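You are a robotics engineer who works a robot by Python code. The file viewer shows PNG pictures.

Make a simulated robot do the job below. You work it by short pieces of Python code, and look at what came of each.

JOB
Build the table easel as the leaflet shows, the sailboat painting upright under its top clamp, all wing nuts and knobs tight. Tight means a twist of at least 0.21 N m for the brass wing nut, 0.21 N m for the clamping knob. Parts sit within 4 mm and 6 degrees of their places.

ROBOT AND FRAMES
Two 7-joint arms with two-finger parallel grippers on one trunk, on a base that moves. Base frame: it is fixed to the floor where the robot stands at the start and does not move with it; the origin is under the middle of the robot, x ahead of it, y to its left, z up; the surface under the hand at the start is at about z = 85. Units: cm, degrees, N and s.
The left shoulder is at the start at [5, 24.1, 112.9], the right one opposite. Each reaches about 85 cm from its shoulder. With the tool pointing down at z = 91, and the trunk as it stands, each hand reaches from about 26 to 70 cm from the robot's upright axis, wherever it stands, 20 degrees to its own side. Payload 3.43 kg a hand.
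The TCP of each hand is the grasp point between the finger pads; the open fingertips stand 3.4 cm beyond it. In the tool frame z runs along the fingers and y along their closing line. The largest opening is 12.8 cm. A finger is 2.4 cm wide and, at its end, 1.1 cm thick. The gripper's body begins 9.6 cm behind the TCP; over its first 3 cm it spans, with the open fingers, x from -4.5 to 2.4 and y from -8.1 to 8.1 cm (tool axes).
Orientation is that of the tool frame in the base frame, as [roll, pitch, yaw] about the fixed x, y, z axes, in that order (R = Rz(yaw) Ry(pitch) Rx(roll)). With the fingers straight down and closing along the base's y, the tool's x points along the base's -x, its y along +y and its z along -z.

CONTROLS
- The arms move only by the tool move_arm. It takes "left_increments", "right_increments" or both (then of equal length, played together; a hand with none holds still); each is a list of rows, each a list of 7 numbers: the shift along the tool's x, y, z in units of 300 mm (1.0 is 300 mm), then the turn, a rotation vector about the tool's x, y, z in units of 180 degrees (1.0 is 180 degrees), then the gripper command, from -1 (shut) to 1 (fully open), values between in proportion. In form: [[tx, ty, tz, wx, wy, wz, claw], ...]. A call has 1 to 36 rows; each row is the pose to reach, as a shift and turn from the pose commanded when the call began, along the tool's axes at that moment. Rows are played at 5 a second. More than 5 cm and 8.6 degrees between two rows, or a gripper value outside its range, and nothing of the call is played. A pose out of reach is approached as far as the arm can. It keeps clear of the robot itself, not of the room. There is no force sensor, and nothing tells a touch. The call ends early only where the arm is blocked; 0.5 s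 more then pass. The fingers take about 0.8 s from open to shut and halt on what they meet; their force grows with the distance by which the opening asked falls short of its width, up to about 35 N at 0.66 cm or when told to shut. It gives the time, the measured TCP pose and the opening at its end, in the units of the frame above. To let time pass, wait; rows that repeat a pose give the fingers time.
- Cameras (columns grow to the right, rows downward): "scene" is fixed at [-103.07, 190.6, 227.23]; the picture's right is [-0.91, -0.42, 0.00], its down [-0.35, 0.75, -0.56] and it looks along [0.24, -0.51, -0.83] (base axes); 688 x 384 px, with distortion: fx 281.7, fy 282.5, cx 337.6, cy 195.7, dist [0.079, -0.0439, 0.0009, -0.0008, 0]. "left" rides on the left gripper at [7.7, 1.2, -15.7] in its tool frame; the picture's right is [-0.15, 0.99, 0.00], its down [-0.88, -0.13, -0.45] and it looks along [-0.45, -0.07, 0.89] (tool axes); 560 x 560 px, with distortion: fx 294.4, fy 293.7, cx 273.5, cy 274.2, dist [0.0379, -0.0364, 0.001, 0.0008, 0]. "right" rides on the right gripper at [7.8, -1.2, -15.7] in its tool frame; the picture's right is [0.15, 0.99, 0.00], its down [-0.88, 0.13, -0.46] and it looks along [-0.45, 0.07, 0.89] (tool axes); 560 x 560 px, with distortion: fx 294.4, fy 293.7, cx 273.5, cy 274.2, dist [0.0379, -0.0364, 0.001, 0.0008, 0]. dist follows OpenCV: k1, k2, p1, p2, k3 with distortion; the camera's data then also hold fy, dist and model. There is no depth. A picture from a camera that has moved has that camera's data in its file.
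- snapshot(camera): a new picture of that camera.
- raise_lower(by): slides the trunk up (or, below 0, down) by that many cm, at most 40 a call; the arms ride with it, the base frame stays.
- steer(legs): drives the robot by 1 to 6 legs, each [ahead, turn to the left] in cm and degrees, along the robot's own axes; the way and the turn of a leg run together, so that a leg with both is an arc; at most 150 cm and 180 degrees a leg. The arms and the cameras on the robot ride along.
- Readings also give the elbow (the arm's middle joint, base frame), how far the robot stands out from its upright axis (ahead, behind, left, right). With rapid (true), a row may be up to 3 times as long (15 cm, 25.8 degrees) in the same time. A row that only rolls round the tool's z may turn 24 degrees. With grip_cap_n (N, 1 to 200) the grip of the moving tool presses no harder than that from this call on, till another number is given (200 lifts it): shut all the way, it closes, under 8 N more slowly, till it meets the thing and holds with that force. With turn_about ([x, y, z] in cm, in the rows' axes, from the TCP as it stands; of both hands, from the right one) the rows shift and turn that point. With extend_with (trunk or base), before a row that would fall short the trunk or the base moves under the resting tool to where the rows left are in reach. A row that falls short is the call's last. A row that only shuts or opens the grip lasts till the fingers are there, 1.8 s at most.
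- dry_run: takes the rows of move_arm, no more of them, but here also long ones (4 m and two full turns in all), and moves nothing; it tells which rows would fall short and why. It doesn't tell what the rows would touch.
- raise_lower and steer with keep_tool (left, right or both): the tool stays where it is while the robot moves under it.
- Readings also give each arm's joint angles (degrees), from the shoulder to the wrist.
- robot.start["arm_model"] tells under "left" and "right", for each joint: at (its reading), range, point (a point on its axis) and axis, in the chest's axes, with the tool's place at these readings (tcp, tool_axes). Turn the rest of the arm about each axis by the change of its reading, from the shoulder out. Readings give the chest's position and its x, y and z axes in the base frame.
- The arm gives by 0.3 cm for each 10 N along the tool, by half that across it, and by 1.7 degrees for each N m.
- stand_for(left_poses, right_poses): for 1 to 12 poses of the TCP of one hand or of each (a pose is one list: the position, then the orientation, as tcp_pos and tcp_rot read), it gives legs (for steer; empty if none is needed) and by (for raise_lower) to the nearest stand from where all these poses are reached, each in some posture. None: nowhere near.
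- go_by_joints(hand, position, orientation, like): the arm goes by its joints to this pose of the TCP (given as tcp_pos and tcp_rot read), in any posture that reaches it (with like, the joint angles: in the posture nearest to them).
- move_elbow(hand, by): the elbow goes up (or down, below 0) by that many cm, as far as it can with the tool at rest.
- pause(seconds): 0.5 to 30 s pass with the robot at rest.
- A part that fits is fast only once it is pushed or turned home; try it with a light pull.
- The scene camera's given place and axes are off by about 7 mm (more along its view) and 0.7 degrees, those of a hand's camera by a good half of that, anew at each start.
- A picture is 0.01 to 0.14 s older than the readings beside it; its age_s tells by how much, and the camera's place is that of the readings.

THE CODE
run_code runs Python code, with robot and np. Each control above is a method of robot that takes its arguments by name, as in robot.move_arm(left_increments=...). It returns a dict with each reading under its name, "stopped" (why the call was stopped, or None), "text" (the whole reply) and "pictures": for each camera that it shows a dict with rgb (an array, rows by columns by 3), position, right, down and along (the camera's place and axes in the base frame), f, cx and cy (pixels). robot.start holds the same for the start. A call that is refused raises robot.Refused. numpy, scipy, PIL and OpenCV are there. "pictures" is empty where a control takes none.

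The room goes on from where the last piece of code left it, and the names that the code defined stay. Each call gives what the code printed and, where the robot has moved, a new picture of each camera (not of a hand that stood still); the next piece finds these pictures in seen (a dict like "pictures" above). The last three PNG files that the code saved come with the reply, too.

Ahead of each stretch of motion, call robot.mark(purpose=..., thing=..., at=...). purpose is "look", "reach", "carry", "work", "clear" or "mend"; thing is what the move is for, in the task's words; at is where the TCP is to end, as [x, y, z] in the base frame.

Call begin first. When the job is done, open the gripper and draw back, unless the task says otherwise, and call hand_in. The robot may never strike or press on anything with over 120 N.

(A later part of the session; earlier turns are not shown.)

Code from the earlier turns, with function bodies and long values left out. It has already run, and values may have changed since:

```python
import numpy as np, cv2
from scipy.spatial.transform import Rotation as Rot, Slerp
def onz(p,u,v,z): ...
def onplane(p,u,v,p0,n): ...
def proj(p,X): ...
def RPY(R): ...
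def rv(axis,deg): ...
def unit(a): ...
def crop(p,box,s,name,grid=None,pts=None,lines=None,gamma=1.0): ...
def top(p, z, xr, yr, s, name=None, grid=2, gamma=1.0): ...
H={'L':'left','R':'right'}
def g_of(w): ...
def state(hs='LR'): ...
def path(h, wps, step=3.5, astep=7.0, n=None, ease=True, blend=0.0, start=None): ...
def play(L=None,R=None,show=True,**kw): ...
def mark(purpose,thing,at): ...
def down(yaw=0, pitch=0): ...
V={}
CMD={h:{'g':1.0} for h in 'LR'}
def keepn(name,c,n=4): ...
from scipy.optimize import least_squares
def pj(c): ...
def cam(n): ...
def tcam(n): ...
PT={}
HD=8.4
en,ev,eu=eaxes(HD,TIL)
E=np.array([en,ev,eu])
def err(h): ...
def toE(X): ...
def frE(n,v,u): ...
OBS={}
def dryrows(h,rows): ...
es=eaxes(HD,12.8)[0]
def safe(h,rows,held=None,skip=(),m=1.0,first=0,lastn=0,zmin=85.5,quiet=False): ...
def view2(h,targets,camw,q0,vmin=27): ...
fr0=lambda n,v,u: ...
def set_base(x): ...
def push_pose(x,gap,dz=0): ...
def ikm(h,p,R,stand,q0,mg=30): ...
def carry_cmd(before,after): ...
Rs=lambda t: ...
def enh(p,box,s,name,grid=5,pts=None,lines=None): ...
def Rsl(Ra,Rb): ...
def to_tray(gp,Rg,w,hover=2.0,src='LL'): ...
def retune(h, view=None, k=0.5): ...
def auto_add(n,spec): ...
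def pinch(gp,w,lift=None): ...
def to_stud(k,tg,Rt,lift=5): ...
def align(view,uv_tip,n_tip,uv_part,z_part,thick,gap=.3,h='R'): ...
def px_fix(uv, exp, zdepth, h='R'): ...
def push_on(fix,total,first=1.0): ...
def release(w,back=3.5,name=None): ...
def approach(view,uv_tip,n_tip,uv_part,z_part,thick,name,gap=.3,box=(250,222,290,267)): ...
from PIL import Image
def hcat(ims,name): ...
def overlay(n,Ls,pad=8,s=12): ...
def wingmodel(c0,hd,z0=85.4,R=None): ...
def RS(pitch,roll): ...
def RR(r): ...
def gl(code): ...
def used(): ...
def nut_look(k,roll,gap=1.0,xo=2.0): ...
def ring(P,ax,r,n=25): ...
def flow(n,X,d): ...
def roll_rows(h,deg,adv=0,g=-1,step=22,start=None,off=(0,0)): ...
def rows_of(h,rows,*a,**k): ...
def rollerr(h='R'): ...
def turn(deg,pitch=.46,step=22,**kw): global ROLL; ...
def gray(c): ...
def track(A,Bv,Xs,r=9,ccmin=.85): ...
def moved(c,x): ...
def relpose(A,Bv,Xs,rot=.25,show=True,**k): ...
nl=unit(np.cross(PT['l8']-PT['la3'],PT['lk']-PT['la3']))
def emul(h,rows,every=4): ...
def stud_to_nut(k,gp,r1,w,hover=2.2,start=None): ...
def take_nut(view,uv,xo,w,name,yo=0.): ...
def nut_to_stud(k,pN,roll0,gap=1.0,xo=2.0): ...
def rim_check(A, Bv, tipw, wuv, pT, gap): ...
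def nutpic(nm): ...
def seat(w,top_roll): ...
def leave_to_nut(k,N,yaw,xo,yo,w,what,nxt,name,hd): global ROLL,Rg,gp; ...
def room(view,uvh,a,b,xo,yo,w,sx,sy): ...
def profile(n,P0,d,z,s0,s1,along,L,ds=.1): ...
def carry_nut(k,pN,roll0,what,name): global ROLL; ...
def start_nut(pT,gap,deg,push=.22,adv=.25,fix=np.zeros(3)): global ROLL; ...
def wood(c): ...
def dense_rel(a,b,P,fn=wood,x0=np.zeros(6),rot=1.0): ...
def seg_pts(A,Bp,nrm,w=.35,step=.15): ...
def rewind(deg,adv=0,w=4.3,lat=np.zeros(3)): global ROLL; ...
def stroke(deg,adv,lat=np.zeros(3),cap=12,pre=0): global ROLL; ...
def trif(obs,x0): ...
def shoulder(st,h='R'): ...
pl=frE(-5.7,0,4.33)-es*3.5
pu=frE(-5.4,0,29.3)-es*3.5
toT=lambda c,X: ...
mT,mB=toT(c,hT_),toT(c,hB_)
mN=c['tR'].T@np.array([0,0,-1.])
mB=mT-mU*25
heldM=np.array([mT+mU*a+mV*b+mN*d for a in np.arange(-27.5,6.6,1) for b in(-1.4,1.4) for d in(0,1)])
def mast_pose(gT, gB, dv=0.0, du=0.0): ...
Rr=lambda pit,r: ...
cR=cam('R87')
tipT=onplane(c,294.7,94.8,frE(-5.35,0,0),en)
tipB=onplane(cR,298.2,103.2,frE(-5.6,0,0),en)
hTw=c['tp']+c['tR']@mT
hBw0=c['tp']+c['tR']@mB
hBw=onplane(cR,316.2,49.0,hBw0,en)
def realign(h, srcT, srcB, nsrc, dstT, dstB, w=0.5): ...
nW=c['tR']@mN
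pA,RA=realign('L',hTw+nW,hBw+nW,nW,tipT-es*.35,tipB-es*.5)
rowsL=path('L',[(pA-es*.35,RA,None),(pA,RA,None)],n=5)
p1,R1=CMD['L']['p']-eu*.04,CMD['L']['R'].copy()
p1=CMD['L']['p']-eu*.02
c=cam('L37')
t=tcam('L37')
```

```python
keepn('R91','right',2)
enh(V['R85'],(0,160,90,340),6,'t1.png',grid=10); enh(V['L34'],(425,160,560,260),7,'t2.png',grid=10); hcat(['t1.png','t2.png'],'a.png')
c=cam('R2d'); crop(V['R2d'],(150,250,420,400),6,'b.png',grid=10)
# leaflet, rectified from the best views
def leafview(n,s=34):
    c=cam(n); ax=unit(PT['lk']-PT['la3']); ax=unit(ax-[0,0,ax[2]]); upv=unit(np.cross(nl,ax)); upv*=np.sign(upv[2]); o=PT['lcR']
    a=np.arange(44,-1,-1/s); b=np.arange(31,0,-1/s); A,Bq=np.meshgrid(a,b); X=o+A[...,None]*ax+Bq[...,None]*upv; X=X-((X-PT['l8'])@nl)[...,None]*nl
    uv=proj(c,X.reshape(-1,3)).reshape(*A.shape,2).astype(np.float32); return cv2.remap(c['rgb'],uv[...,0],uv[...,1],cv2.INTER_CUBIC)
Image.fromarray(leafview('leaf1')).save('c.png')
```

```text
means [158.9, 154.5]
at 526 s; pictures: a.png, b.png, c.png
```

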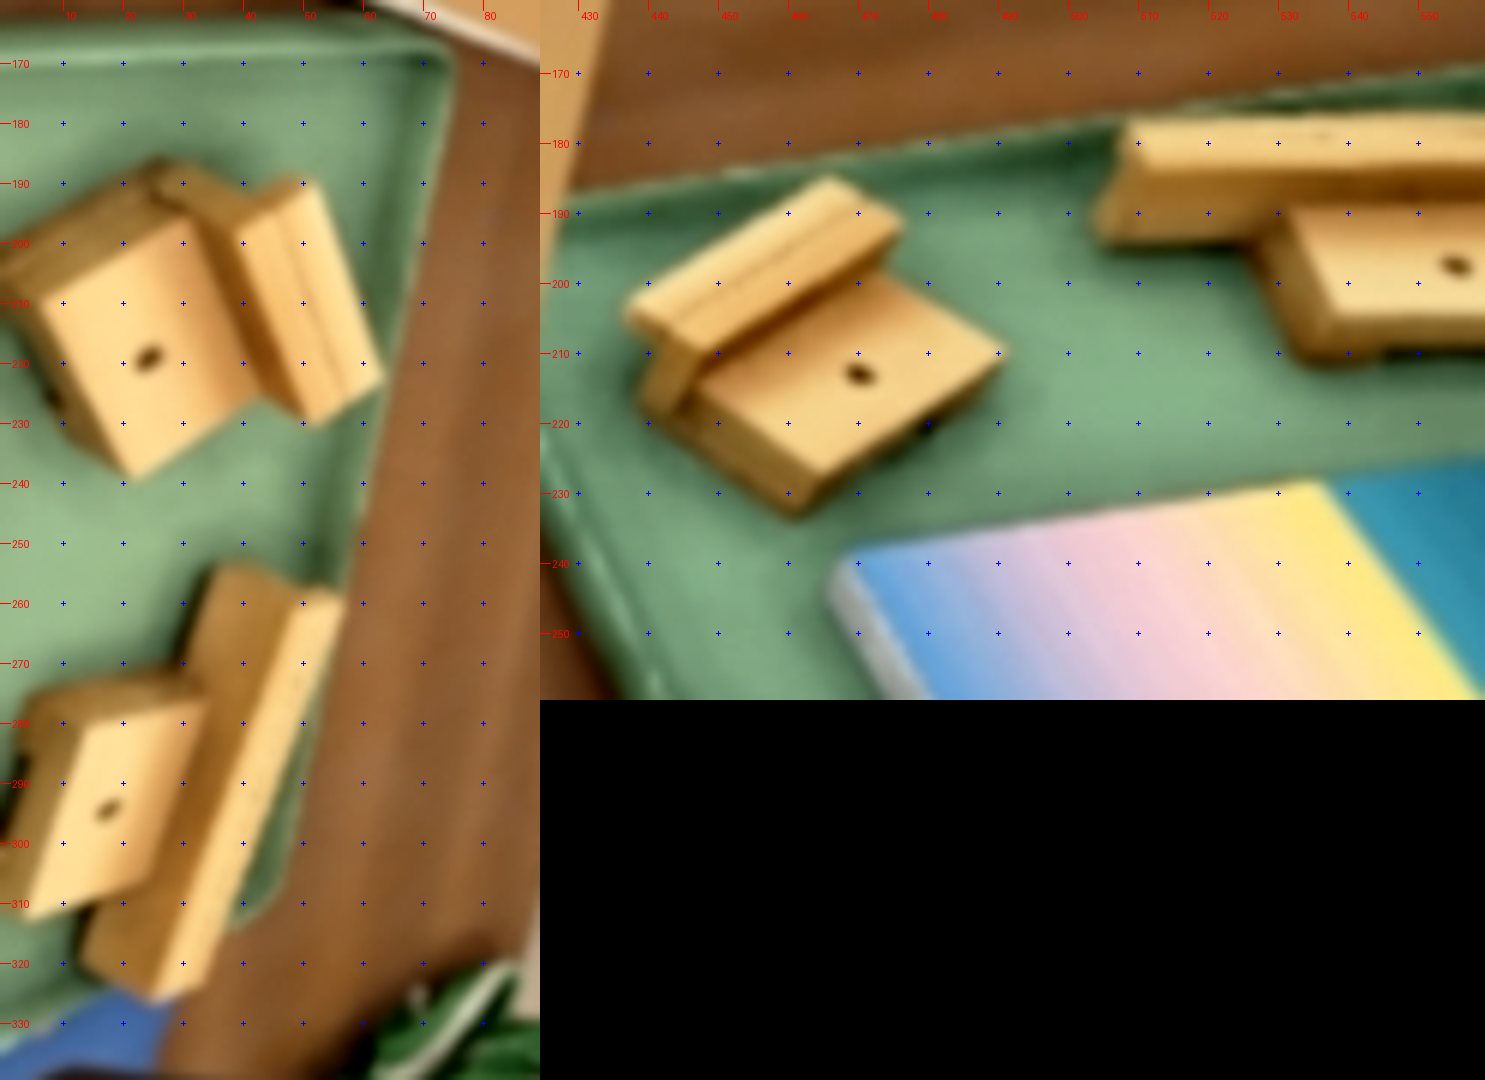

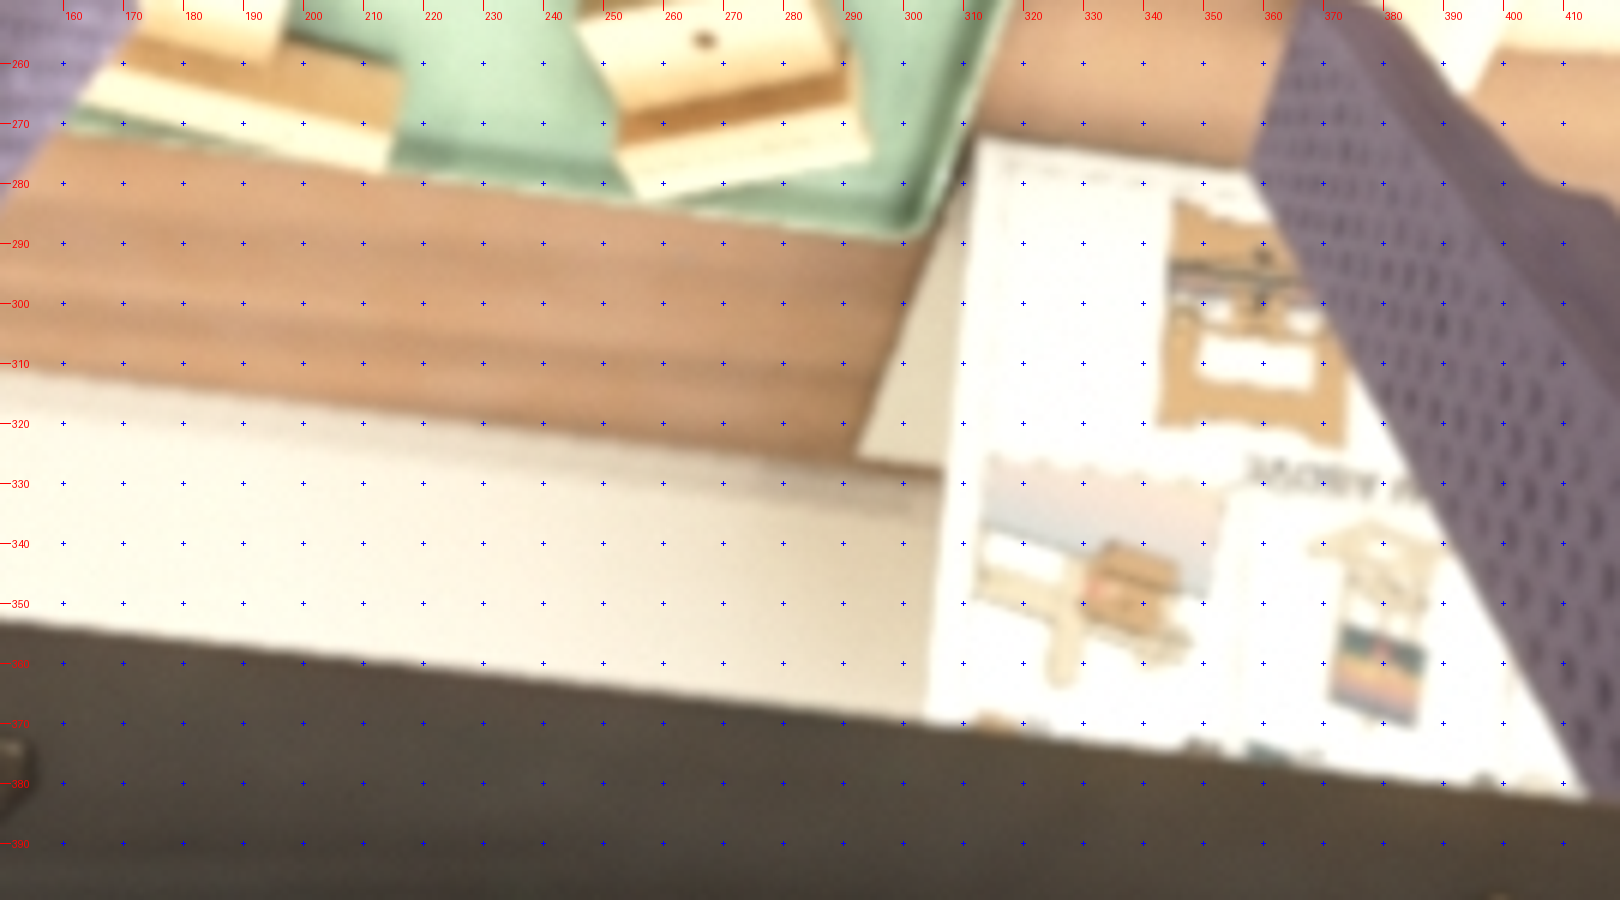

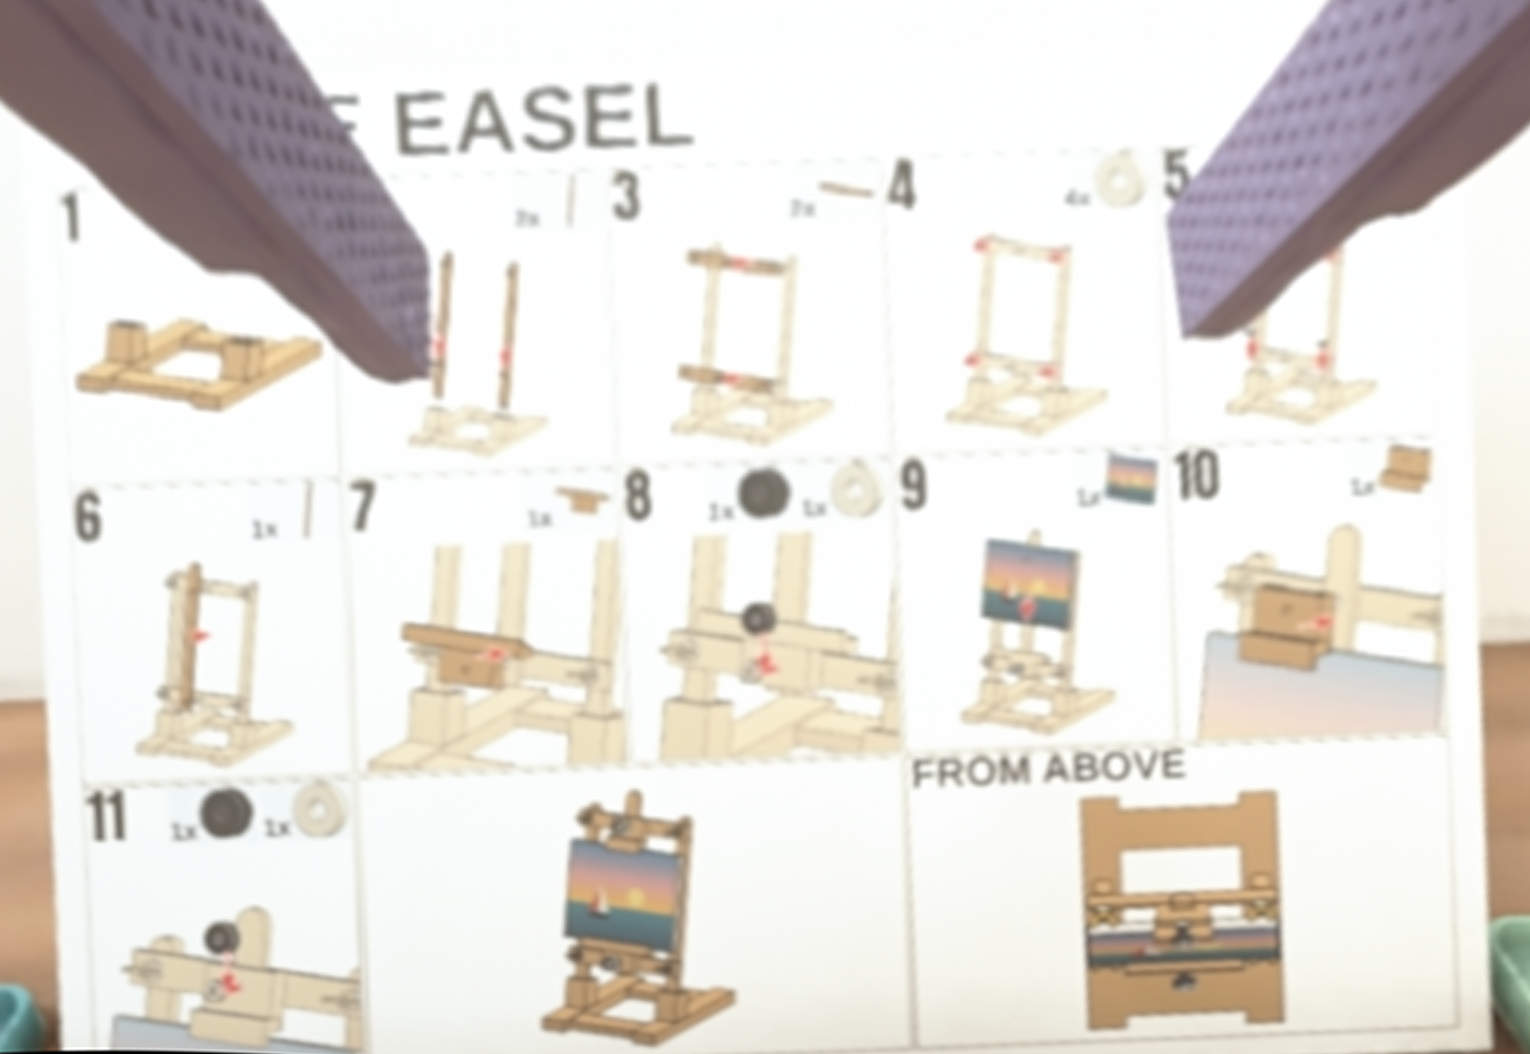

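```python
def tri2(obs,x0=(73,-7,87)):
    f=lambda X:np.concatenate([proj(cam(n),[X])[0]-uv for n,uv in obs]); s=least_squares(f,x0); return s.x,np.abs(s.fun).max()
O={'le_h':[('R85',(17.5,294.3)),('L34',(555.5,197.3))],'le_nl':[('R85',(13.8,280.7)),('L34',(538,204.3))],'le_fl':[('R85',(33.5,276.7)),('L34',(531.5,189.3)),('R2d',(195,260))],
'sh_nl':[('R85',(47.5,257.5)),('L34',(511.5,183.5)),('R2d',(215,272))],'sh_fl':[('R85',(56.5,259)),('L34',(508.5,177)),('R2d',(213.5,278.5))],'sh_bl':[('R85',(35,254)),('L34',(504,194)),('R2d',(217,261))],
'cl_h':[('R85',(24.3,219)),('L34',(470,213)),('R2d',(267,256))],'cl_nl':[('R85',(6.5,210)),('L34',(464.5,227.3))],'cl_nr':[('R85',(22,239)),('L34',(491.5,209.5)),('R2d',(245.5,254.5))],'cl_fl':[('R85',(31,196)),('L34',(447,214.5)),('R2d',(289,261))],'cl_fr':[('R85',(42.5,225)),('L34',(472,198)),('R2d',(252.5,268.5))],
'lp_nl':[('R85',(39,198)),('L34',(447.5,210)),('R2d',(291.5,266.5))],'lp_nr':[('R85',(52,230.5)),('L34',(476.5,191)),('R2d',(251.5,274.5))],'lp_fl':[('R85',(52,190)),('L34',(437,203)),('R2d',(295,275.5))],'lp_fr':[('R85',(63.5,222.5)),('L34',(466,184.7)),('R2d',(256,283.5))]}
Q={}
for k,o in O.items(): Q[k],e=tri2(o); print(k,Q[k],round(e,1))
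c=cam('R85')
for k,uv,z in [('le_nr',(3.5,313),87.4),('le_fr',(24,306),87.4),('sh_nr',(25,327),Q['sh_nl'][2]),('sh_fr',(33,323),Q['sh_nl'][2])]: Q[k]=onz(c,*uv,z); print(k,Q[k])
top(c,87.4,(68,84),(-24,8),28,'a.png',grid=2)
```

```text
le_h [ 77.58 -16.16  85.45] 0.8
le_nl [ 75.74 -12.48  85.65] 0.3
le_fl [ 77.34 -11.02  87.51] 1.3
sh_nl [78.2  -7.36 88.27] 2.6
sh_fl [79.56 -7.34 88.69] 0.9
sh_bl [78.03 -7.46 85.96] 1.2
cl_h [72.5   0.29 87.27] 0.7
cl_nl [69.65  1.73 86.98] 0.3
cl_nr [73.08 -3.18 87.39] 1.0
cl_fl [72.32  4.06 87.36] 0.5
cl_fr [76.52 -1.23 86.92] 0.7
lp_nl [72.16  4.46 88.68] 0.5
lp_nr [76.46 -1.27 88.62] 0.7
lp_fl [74.02  5.74 88.62] 0.4
lp_fr [78.3   0.01 88.64] 0.6
le_nr [ 73.58 -17.12  87.4 ]
le_fr [ 77.33 -17.24  87.4 ]
sh_nr [ 77.99 -21.72  88.27]
sh_fr [ 79.59 -21.59  88.27]
at 526 s; pictures: a.png
```

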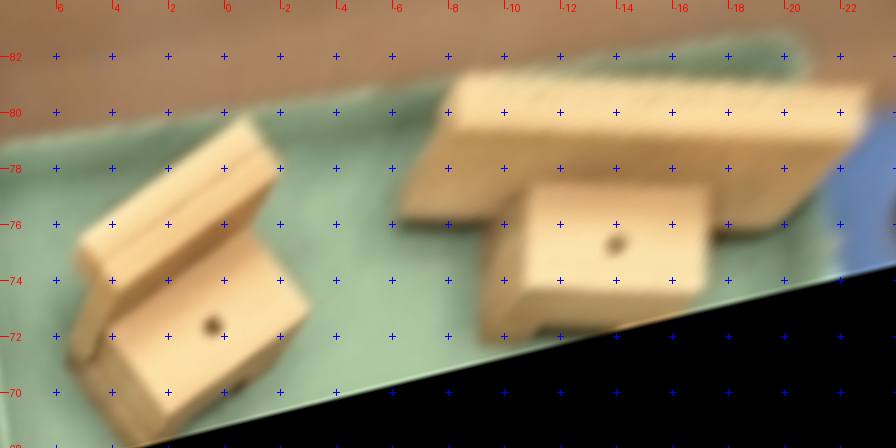

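```python
def pose6(p,R): return [float(a) for a in np.r_[p,RPY(R)]]
def grasp(hole,yaw,pit,roll,zt,dx=0):
    R=down(yaw,pit)@rv([0,0,1],roll); d=np.array([np.cos(np.radians(yaw)),np.sin(np.radians(yaw)),0]); return np.array([hole[0],hole[1],zt])+d*dx-R[:,2]*3.4,R
gl_=grasp((75.4,-14.1),-.5,22,180,86.1); gc_=grasp((72.5,.25),-54+0,0,0,86.1)
print(np.degrees(np.arctan2(*(Q['lp_fl']-Q['lp_nl'])[1::-1])),np.degrees(np.arctan2(*(Q['lp_nl']-Q['lp_nr'])[1::-1]))-90)
gc_=grasp((72.5,.25),36.8,22,180,86.1)
PK={'K1':pose6([61.6,-20.6,89.5],down(8)),'K2':pose6([66.7,-20,89.5],down(8)),'W5':pose6([62.1,4.2,88.9],down(98)),'le':pose6(*gl_),'cl':pose6(*gc_)}
low=[pose6(pl,RS(77.2,r)) for r in (-200,-90,0,70)]; upp=[pose6(pu,RS(77.2,r)) for r in (-200,-90,70)]
for nm,ps in [('K1+low',[PK['K1']]+low),('K1,le+low+up',[PK['K1'],PK['le']]+low+upp),('all',list(PK.values())+low+upp),('le',[PK['le']]),('cl',[PK['cl']]),('K2',[PK['K2']])]:
    r=robot.stand_for(right_poses=ps); print(nm,r['text'][:300])
```

```text
34.62571320430956 36.91685792671797
K1+low legs: [[0.0, -63.4], [16.77, 0.0], [0.0, 78.4]]
by: 0.0
K1,le+low+up legs: [[0.0, -45.0], [10.61, 0.0], [0.0, 75.0]]
by: -10.0
all legs: [[0.0, -45.0], [10.61, 0.0], [0.0, 75.0]]
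by: -10.0
le legs: [[0.0, -26.6], [16.77, 0.0], [0.0, 41.6]]
by: 0.0
cl legs: [[15.0, 0.0], [0.0, 15.0]]
by: 0.0
K2 legs: [[0.0, -45.0], [21.21, 0.0], [0.0, 60.0]]
by: 0.0
at 526 s; pictures: scene
```

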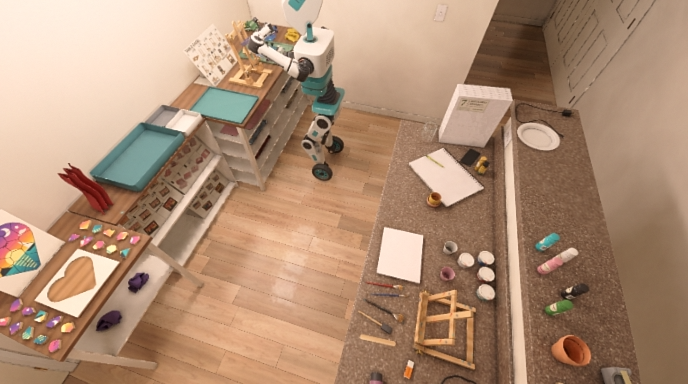

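```python
enh(V['R44'],(0,70,200,200),8,'a.png',grid=10)
enh(V['R35'],(0,190,200,340),7,'b.png',grid=10)
enh(V['R47'],(120,130,260,300),6,'t1.png',grid=10); enh(V['R60'],(290,130,430,350),5,'t2.png',grid=10); hcat(['t1.png','t2.png'],'c.png')
```

```text
at 526 s; pictures: t1.png, t2.png, c.png
```

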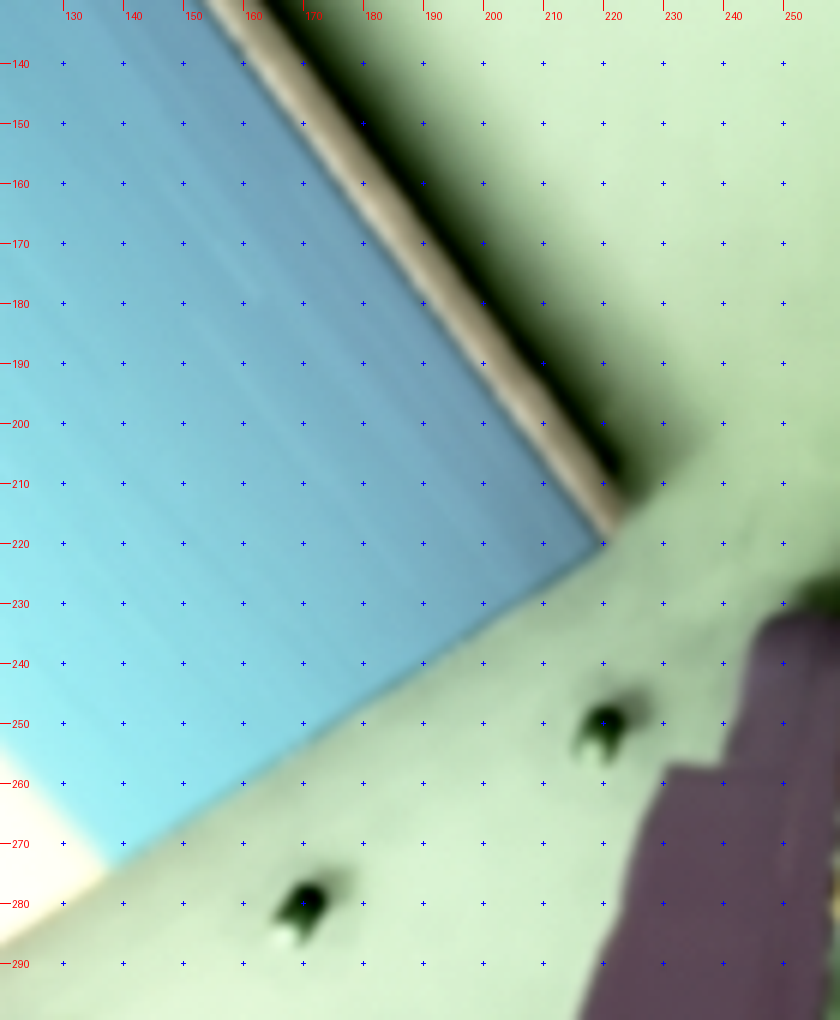

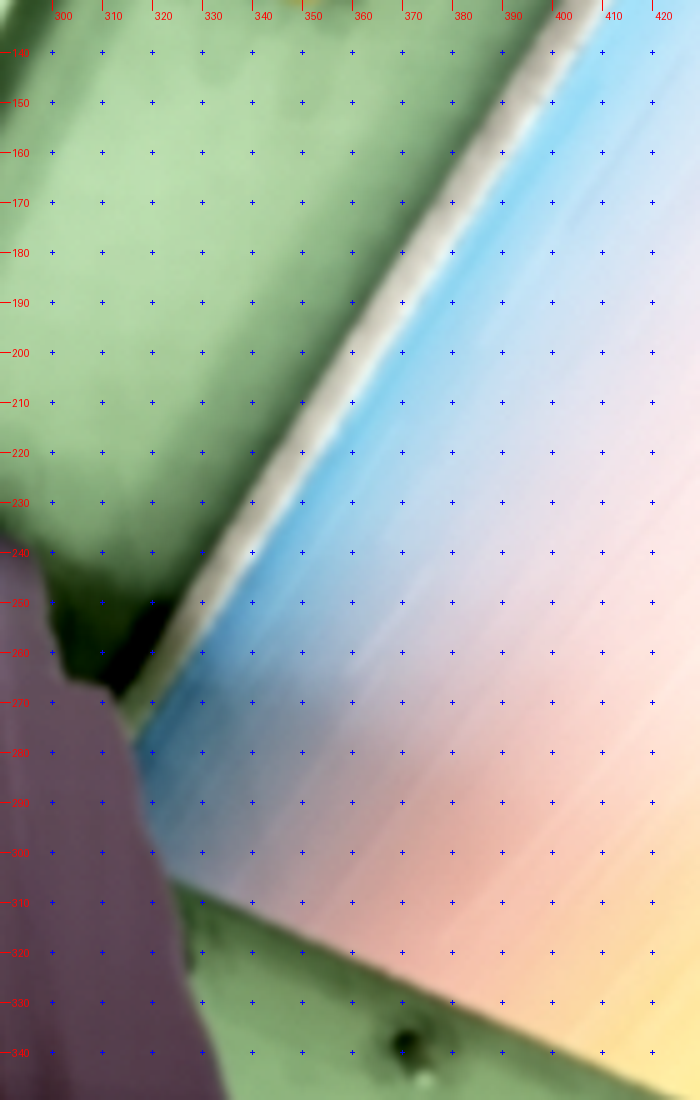

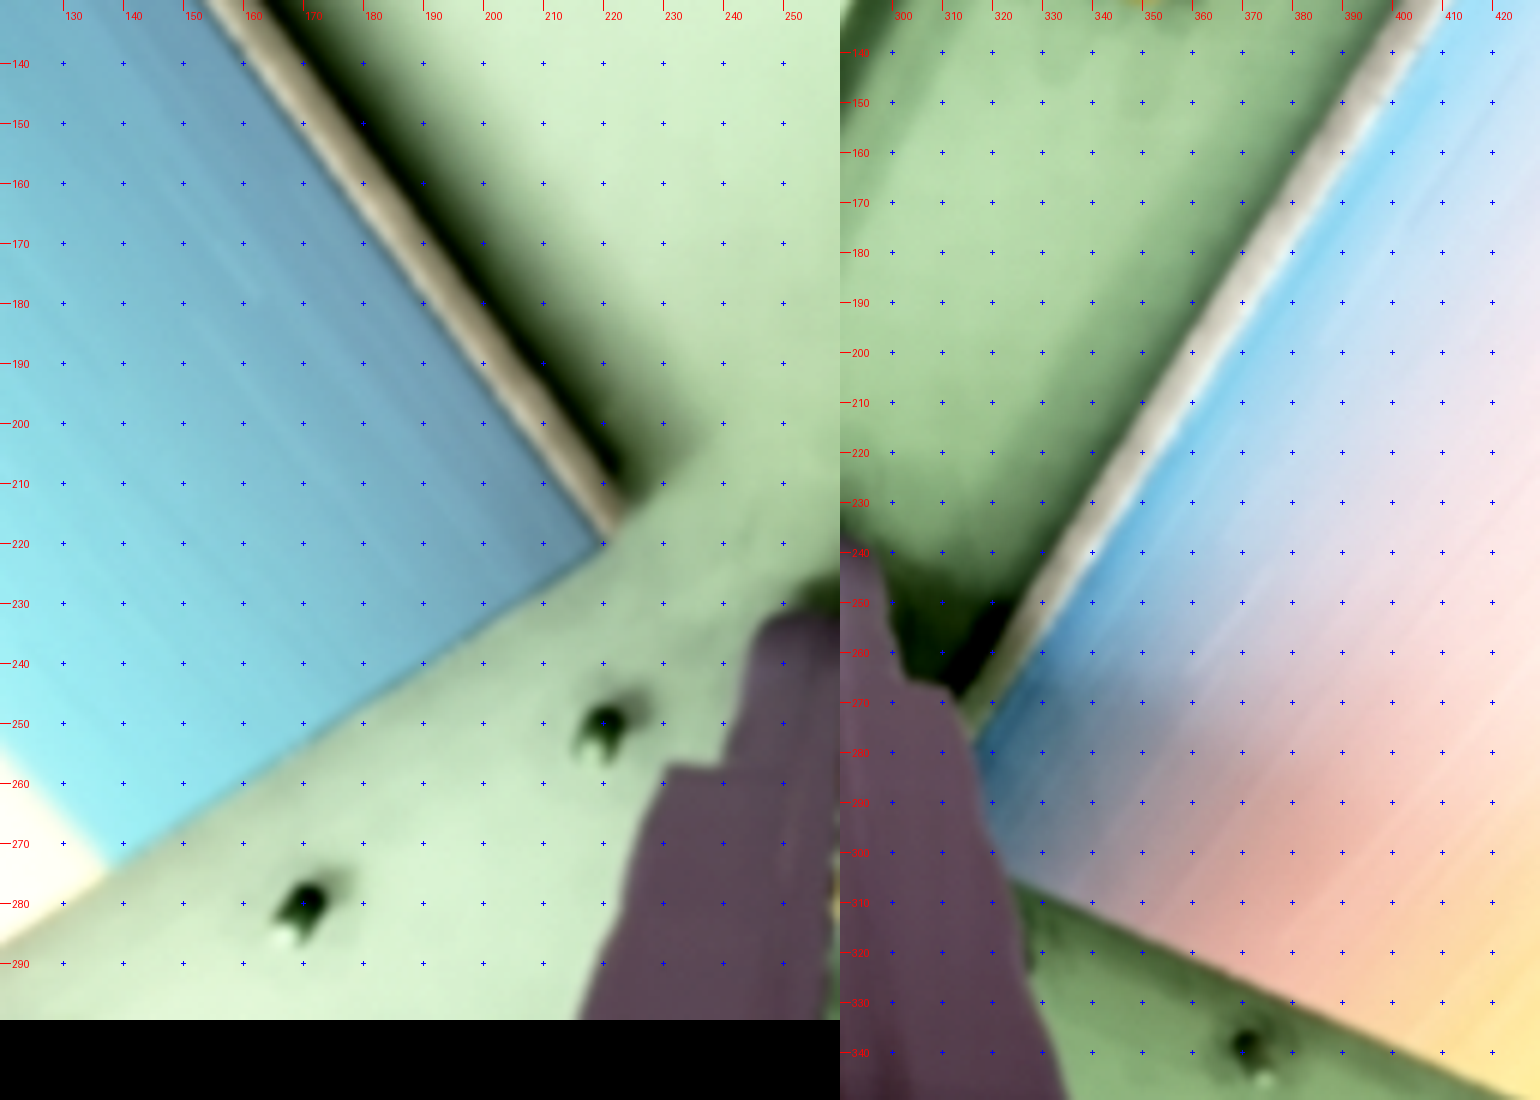

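View /workdir/runs/start0/a.png

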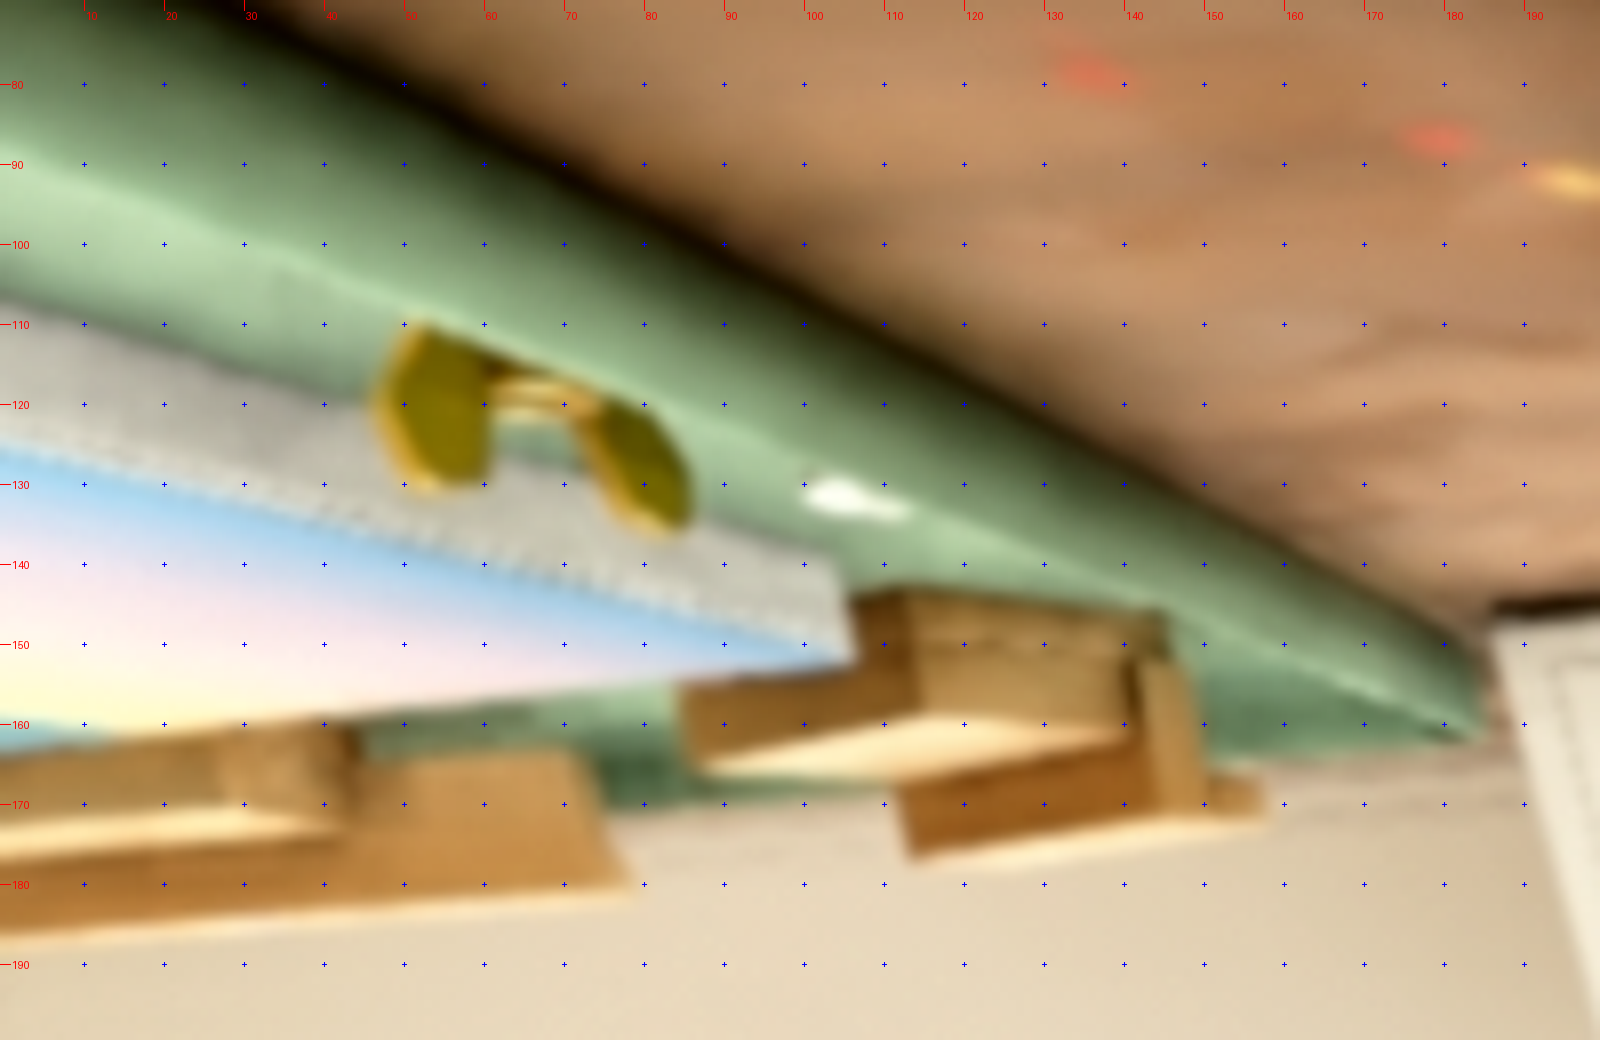

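View /workdir/runs/start0/b.png

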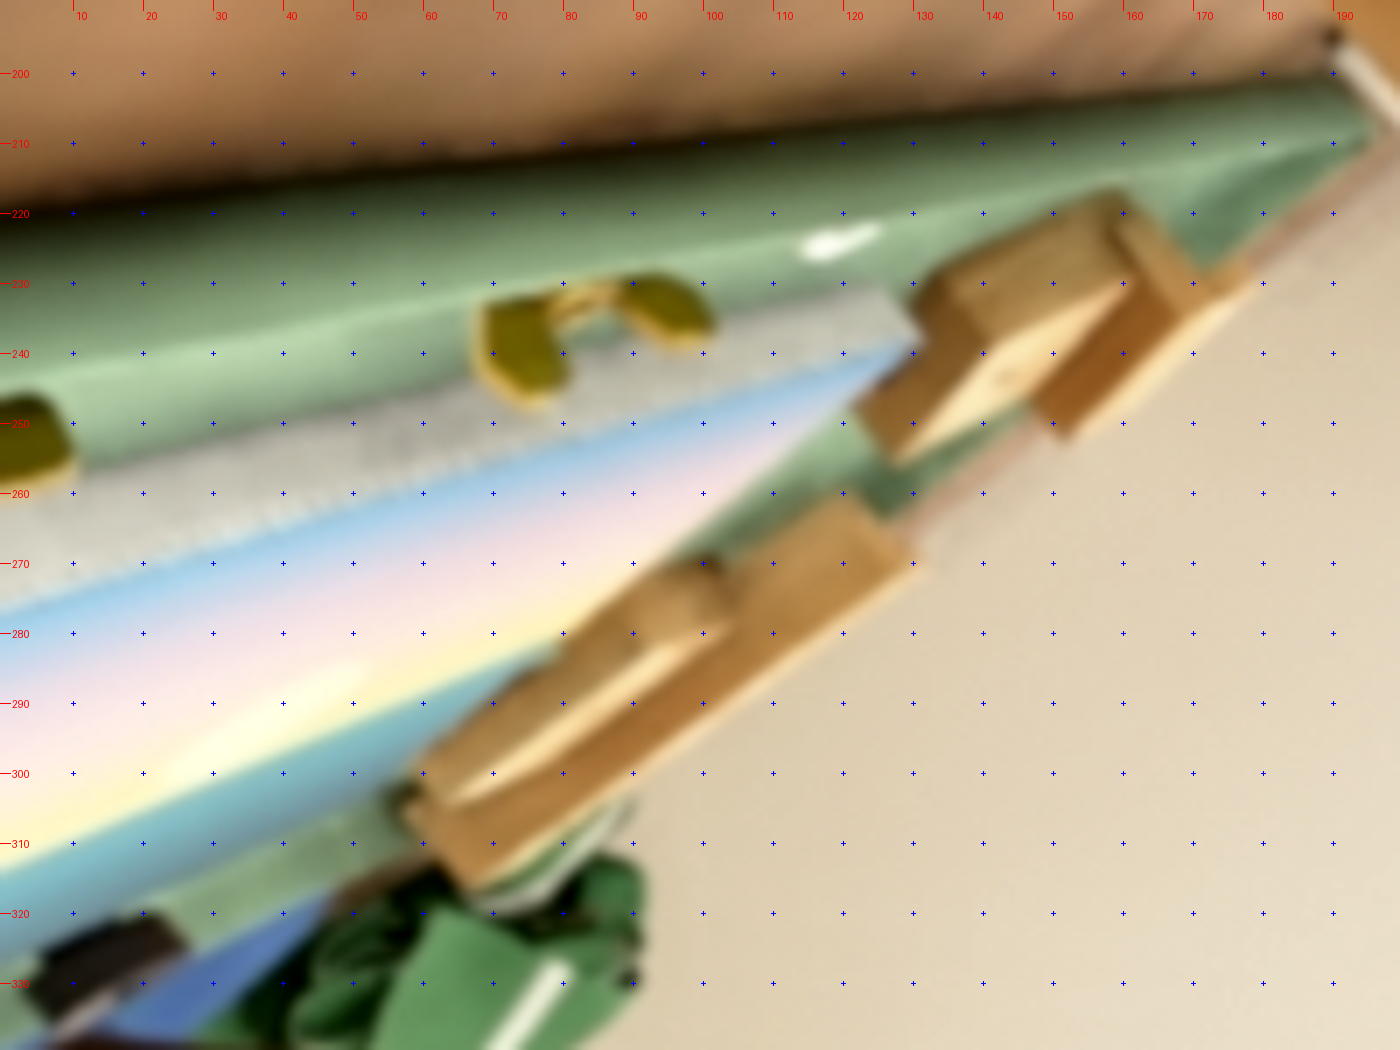

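```python
OBS['mast']=(frE(-2.2,0.1,2.2),frE(-1.8,0,35.2),1.5)
p1,R1=CMD['L']['p'].copy(),CMD['L']['R'].copy(); g1=g_of(4.2)
RLw=down(HD-75,35); pLw=np.array([30,50,112.]); Rs_=Rsl(R1,RLw)
rowsL=path('L',[(p1-R1[:,2]*4.5,R1,g1),([36,38,118],Rs_(.3),g1),(pLw,RLw,g1)],blend=.8,astep=8,start=(p1,R1,g1))
print(len(rowsL),safe('L',rowsL,first=2,skip=('mast',))); q=emul('L',rowsL)
```

```text
clearance 5.8 at stuC row 2 of 20, lowest 108.5 OK
20 True
[ 46.1  27.  115.4] [ 120.    9. -103.  100.   57.  -80.  -83.] 0.0 elbow [ 17.  52. 132.]
[ 39.   33.6 117.5] [123.  23. -94. 110.  74. -89. -71.] 0.0 elbow [ 14.  59. 133.]
[ 35.  40. 117.] [122.  37. -88. 111.  91. -91. -59.] 0.0 elbow [ 10.  65. 131.]
[ 33.  44. 115.] [117.  49. -86. 108. 103. -89. -47.] 0.0 elbow [  7.  70. 127.]
[ 31.  48. 113.] [111.  62. -85. 106. 116. -83. -38.] 0.0 elbow [  2.  74. 123.]
[ 30.  50. 112.] [108.  69. -85. 105. 122. -80. -34.] 0.0 elbow [ -1.  75. 121.]
at 526 s; pictures: scene
```

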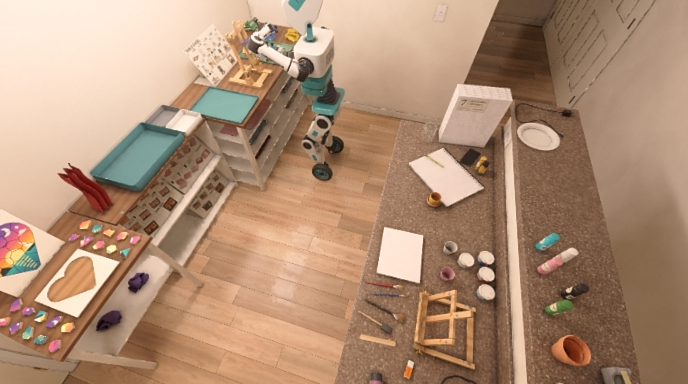

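```python
YL=-0.5; PITL=22
def RY(yaw,pit,roll): return down(yaw,pit)@rv([0,0,1],roll)
gL,RL_=grasp((75.4,-14.1),YL,PITL,-180,86.15,dx=0); print(gL)
f0=np.array([np.cos(np.radians(8.1)),np.sin(np.radians(8.1)),0])
hov=gL-RL_[:,2]*7-f0*11.5; print(hov)
gO=g_of(8.2)
rowsR=path('R',[([37.5,9,101.5],RY(HD,68,35),None),([41,0,102],RY(6,45,-45),gO),([50,-9,100],RY(2,27,-125),gO),(hov,RL_,gO)],blend=.8,astep=8.2)
print(len(rowsR),safe('R',rowsR)); emul('R',rowsR)
rowsL=[(p1,R1,g1)]*2+path('L',[(p1-R1[:,2]*4.5,R1,g1),([36,38,118],Rs_(.3),g1),(pLw,RLw,g1)],blend=.8,astep=8,start=(p1,R1,g1),n=len(rowsR)-2)
```

```text
[ 74.13 -14.09  89.3 ]
[ 60.12 -15.69  95.79]
clearance 4.4 at nRL row 0 of 34, lowest 92.2 OK
right hand would fall short: row 5, 6, 7, 8, 9, 10, 11, 12, 13 (row 5: joint 4 at its end (1 is at the shoulder); short by 1.0 cm and 6.0 degrees; another posture of the arm reaches the last pose; with extend_with the robot looks for a place from which the rows are in reach)
34 False
[ 37.8  15.9 100.1] [ 19.  26. -52. 138. -31. -83. 131.] 0.0 elbow [ 10. -13.  90.]
[ 37.6  10.9 101.1] [ 33.  43. -55. 144. -10. -89. 111.] 0.8 elbow [ 14. -20.  97.]
[ 38.4   6.8 101.6] [ 60.  62. -70. 144.  16. -80.  94.] 1.41 elbow [ 16. -27. 109.]
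[ 39.8   3.2 101.8] [ 70.  71. -71. 142.  38. -74.  57.] 0.0 elbow [ 13. -29. 114.]
[ 41.4  -0.3 101.9] [ 78.  72. -73. 134.  52. -77.  18.] 0.0 elbow [ 13. -30. 115.]
[ 45.   -4.  101.1] [ 81.  73. -74. 121.  65. -72. -28.] 0.0 elbow [ 13. -30. 116.]
[ 48.7  -7.7 100.3] [ 84.  68. -76. 105.  72. -76. -71.] 0.0 elbow [ 15. -28. 116.]
[ 53.9 -11.6  98.4] [  86.   62.  -79.   86.   75.  -75. -114.] 0.0 elbow [ 18. -26. 116.]
[ 59.6 -15.3  96. ] [  86.   52.  -81.   62.   78.  -73. -158.] 0.0 elbow [ 22. -22. 116.]
[ 60.1 -15.7  95.8] [  86.   50.  -81.   59.   78.  -73. -163.] 0.0 elbow [ 22. -22. 116.]
at 526 s; pictures: scene
```

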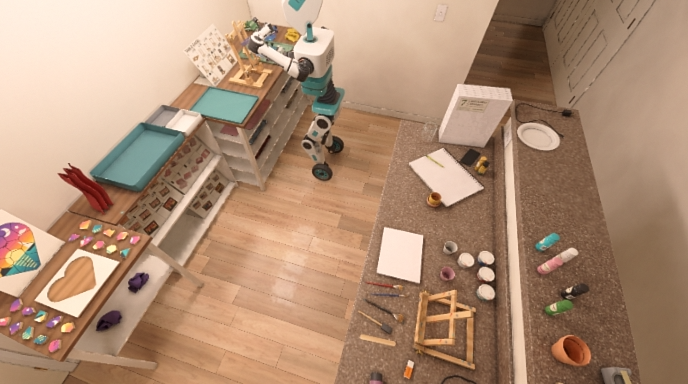

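```python
rowsR=path('R',[([41,9,100.5],RY(HD,62,38),None),([45,0,101],RY(6,42,-45),gO),([52,-9,100],RY(2,27,-125),gO),(hov,RL_,gO)],blend=.8,astep=8.2)
rowsL=[(p1,R1,g1)]*2+path('L',[(p1-R1[:,2]*4.5,R1,g1),([36,38,118],Rs_(.3),g1),(pLw,RLw,g1)],blend=.8,astep=8,start=(p1,R1,g1),n=len(rowsR)-2)
ok=safe('R',rowsR) and dryrows('R',rowsR[1::2]+[(gL-f0*11.5,RL_,gO)]) and safe('L',rowsL,first=6,skip=('mast',)); print(len(rowsR),ok)
if ok:
    mark('clear','mast',pLw); play(L=[(p1,R1,g1)],show=False)
    rowsL=path('L',[(p1-R1[:,2]*4.5,R1,g1),([36,38,118],Rs_(.3),g1),(pLw,RLw,g1)],blend=.8,astep=8,n=len(rowsR))
    mark('reach','ledge',gL); play(L=rowsL,R=rowsR,show=False); ROLL=-180; state()
    keepn('R92','right',4); keepn('L38','left',2)
```

```text
clearance 3.8 at nRL row 3 of 34, lowest 92.2 OK
clearance 5.9 at stuC row 6 of 34, lowest 108.5 OK
34 True
L pos [ 29.75  50.07 111.99] rot [179.7  35.  113.3] w 4.15 | meas-cmd [-0.25  0.07 -0.01] [ 0.1  -0.23 -0.42] 
   q [106.9, 69.1, -83.8, 104.9, 122.0, -80.5, -34.7] elbow [-0.72, 74.94, 120.74]
R pos [ 60.09 -15.81  95.82] rot [-180.   -21.8   -0.5] w 8.16 | meas-cmd [-0.03 -0.12  0.03] [0.  0.2 0. ] 
   q [78.4, 48.4, -65.5, 58.0, 69.2, -78.1, -164.5] elbow [22.04, -21.28, 113.59]
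t 534.8 stopped None base [-10.61, 20.54, 8.1] chest [-10.58, 20.68, 117.04]
means [176.8, 171.3, 172.1, 172.5]
means [160.5, 159.5]
at 535 s; pictures: scene, right, left
```

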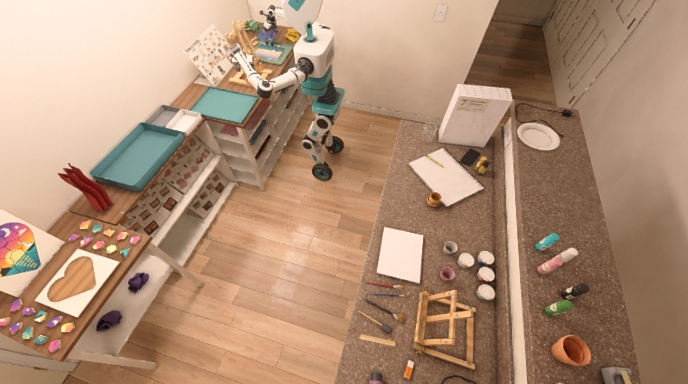

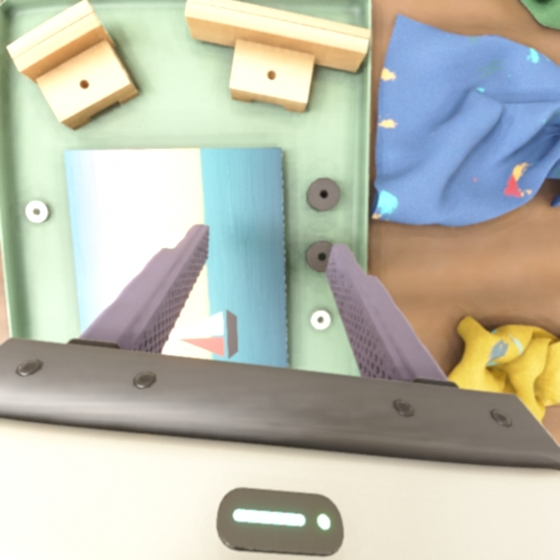

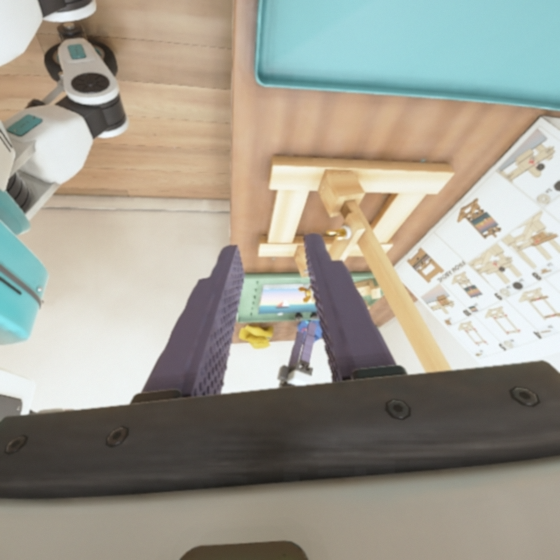

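```python
import re
def vdry(h,rows,D,dz=0):
    rr=[(p-f0*D-[0,0,dz],R,g) for p,R,g in rows]; t=robot.dry_run(**{H[h]+'_increments':rows_of(h,rr)})['text']; return 'ok' if 'every row is in reach' in t else t[:170]
for D in (3,6,8.5,11):
  for dz in (0,5):
    for nm,pp_ in (('low',pl),('up',pu)):
        via=[(np.array([58,-5,101]),RS(15,-180),-1),(np.array([48,6,103 if nm=='low' else 115]),RS(45,-190),-1),(pp_-es*3+[0,-8,0],RS(72,-200),-1),(pp_-es*4,RS(77.2,-205),-1)]
        rows=via+[(pp_,RS(77.2,r),-1) for r in range(-210,111,20)]
        print(D,dz,nm,vdry('R',rows,D,dz))
```

```text
3 0 low ok
3 0 up ok
3 5 low ok
3 5 up ok
6 0 low right hand would fall short: row 3, 4 (row 3: joint 4 at its end (1 is at the shoulder); short by 9.3 cm and 16.0 degrees; another posture of the arm reaches the last pos
6 0 up ok
6 5 low ok
6 5 up ok
8.5 0 low right hand would fall short: row 3, 4, 5 (row 3: joint 4 at its end (1 is at the shoulder); short by 12.9 cm and 23.0 degrees; another posture of the arm reaches the last
8.5 0 up right hand would fall short: row 21 (row 21: joint 6, 7 at its end (1 is at the shoulder); short by 0.2 cm and 35.0 degrees; another posture of the arm reaches the last p
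8.5 5 low right hand would fall short: row 3, 4 (row 3: joint 4 at its end (1 is at the shoulder); short by 12.0 cm and 21.0 degrees; another posture of the arm reaches the last po
8.5 5 up right hand would fall short: row 21 (row 21: joint 6, 7 at its end (1 is at the shoulder); short by 0.2 cm and 36.0 degrees; another posture of the arm reaches the last p
11 0 low right hand would fall short: row 3, 4, 5, 6, 7, 8, 9, 10, 11, 12, 13, 14, 15, 16, 17, 18, 19, 20, 21 (row 3: joint 4 at its end (1 is at the shoulder); short by 15.5 cm a
11 0 up right hand would fall short: row 20, 21 (row 20: joint 6, 7 at its end (1 is at the shoulder); short by 0.1 cm and 13.0 degrees; another posture of the arm reaches the la
11 5 low right hand would fall short: row 3, 4, 5, 6, 7, 8, 9, 10, 11, 12, 13, 14, 15, 16, 17, 18, 19, 20, 21 (row 3: joint 4 at its end (1 is at the shoulder); short by 15.5 cm a
11 5 up right hand would fall short: row 3, 20, 21 (row 3: joint 4 at its end (1 is at the shoulder); short by 9.8 cm and 18.0 degrees; another posture of the arm reaches the las
at 535 s; pictures: scene
```

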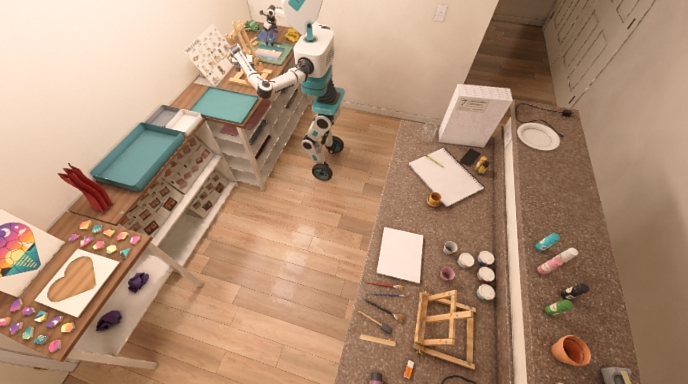

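```python
RPl=RS(77.2+PITL,-180); ph=frE(-5.6,.08,4.4)
def ledge_tcp(gap): return ph-es*(gap+1.4)-RPl@np.array([0,0,2.0])
for D in (0,4,6,8.5):
  for dz in (0,5):
    via=[(np.array([56,-5,101]),RS(30,-180),-1),(np.array([47,8,101]),down(HD-15,60)@rv([0,0,1],-180),-1),(ledge_tcp(3)+[0,-5,1],down(HD-8,90)@rv([0,0,1],-180),-1),(ledge_tcp(2),RPl,-1),(ledge_tcp(.3),RPl,-1),(ledge_tcp(-3),RPl,-1),(ledge_tcp(2.5),RPl,-1)]
    print(D,dz,vdry('R',via,D,dz))
c=cam('R92'); top(c,87.4,(57,83),(-25,8),32,'a.png',grid=2)
```

```text
0 0 ok
0 5 ok
4 0 ok
4 5 ok
6 0 ok
6 5 ok
8.5 0 right hand would fall short: row 3, 4, 7 (row 3: the arm would meet the robot's body; short by 2.8 cm and 5.0 degrees; the last pose is in reach with the trunk moved by 5
8.5 5 right hand would fall short: row 3, 4 (row 3: the arm would meet the robot's body; short by 2.8 cm and 5.0 degrees; another posture of the arm reaches the last pose; with
at 535 s; pictures: scene, a.png
```

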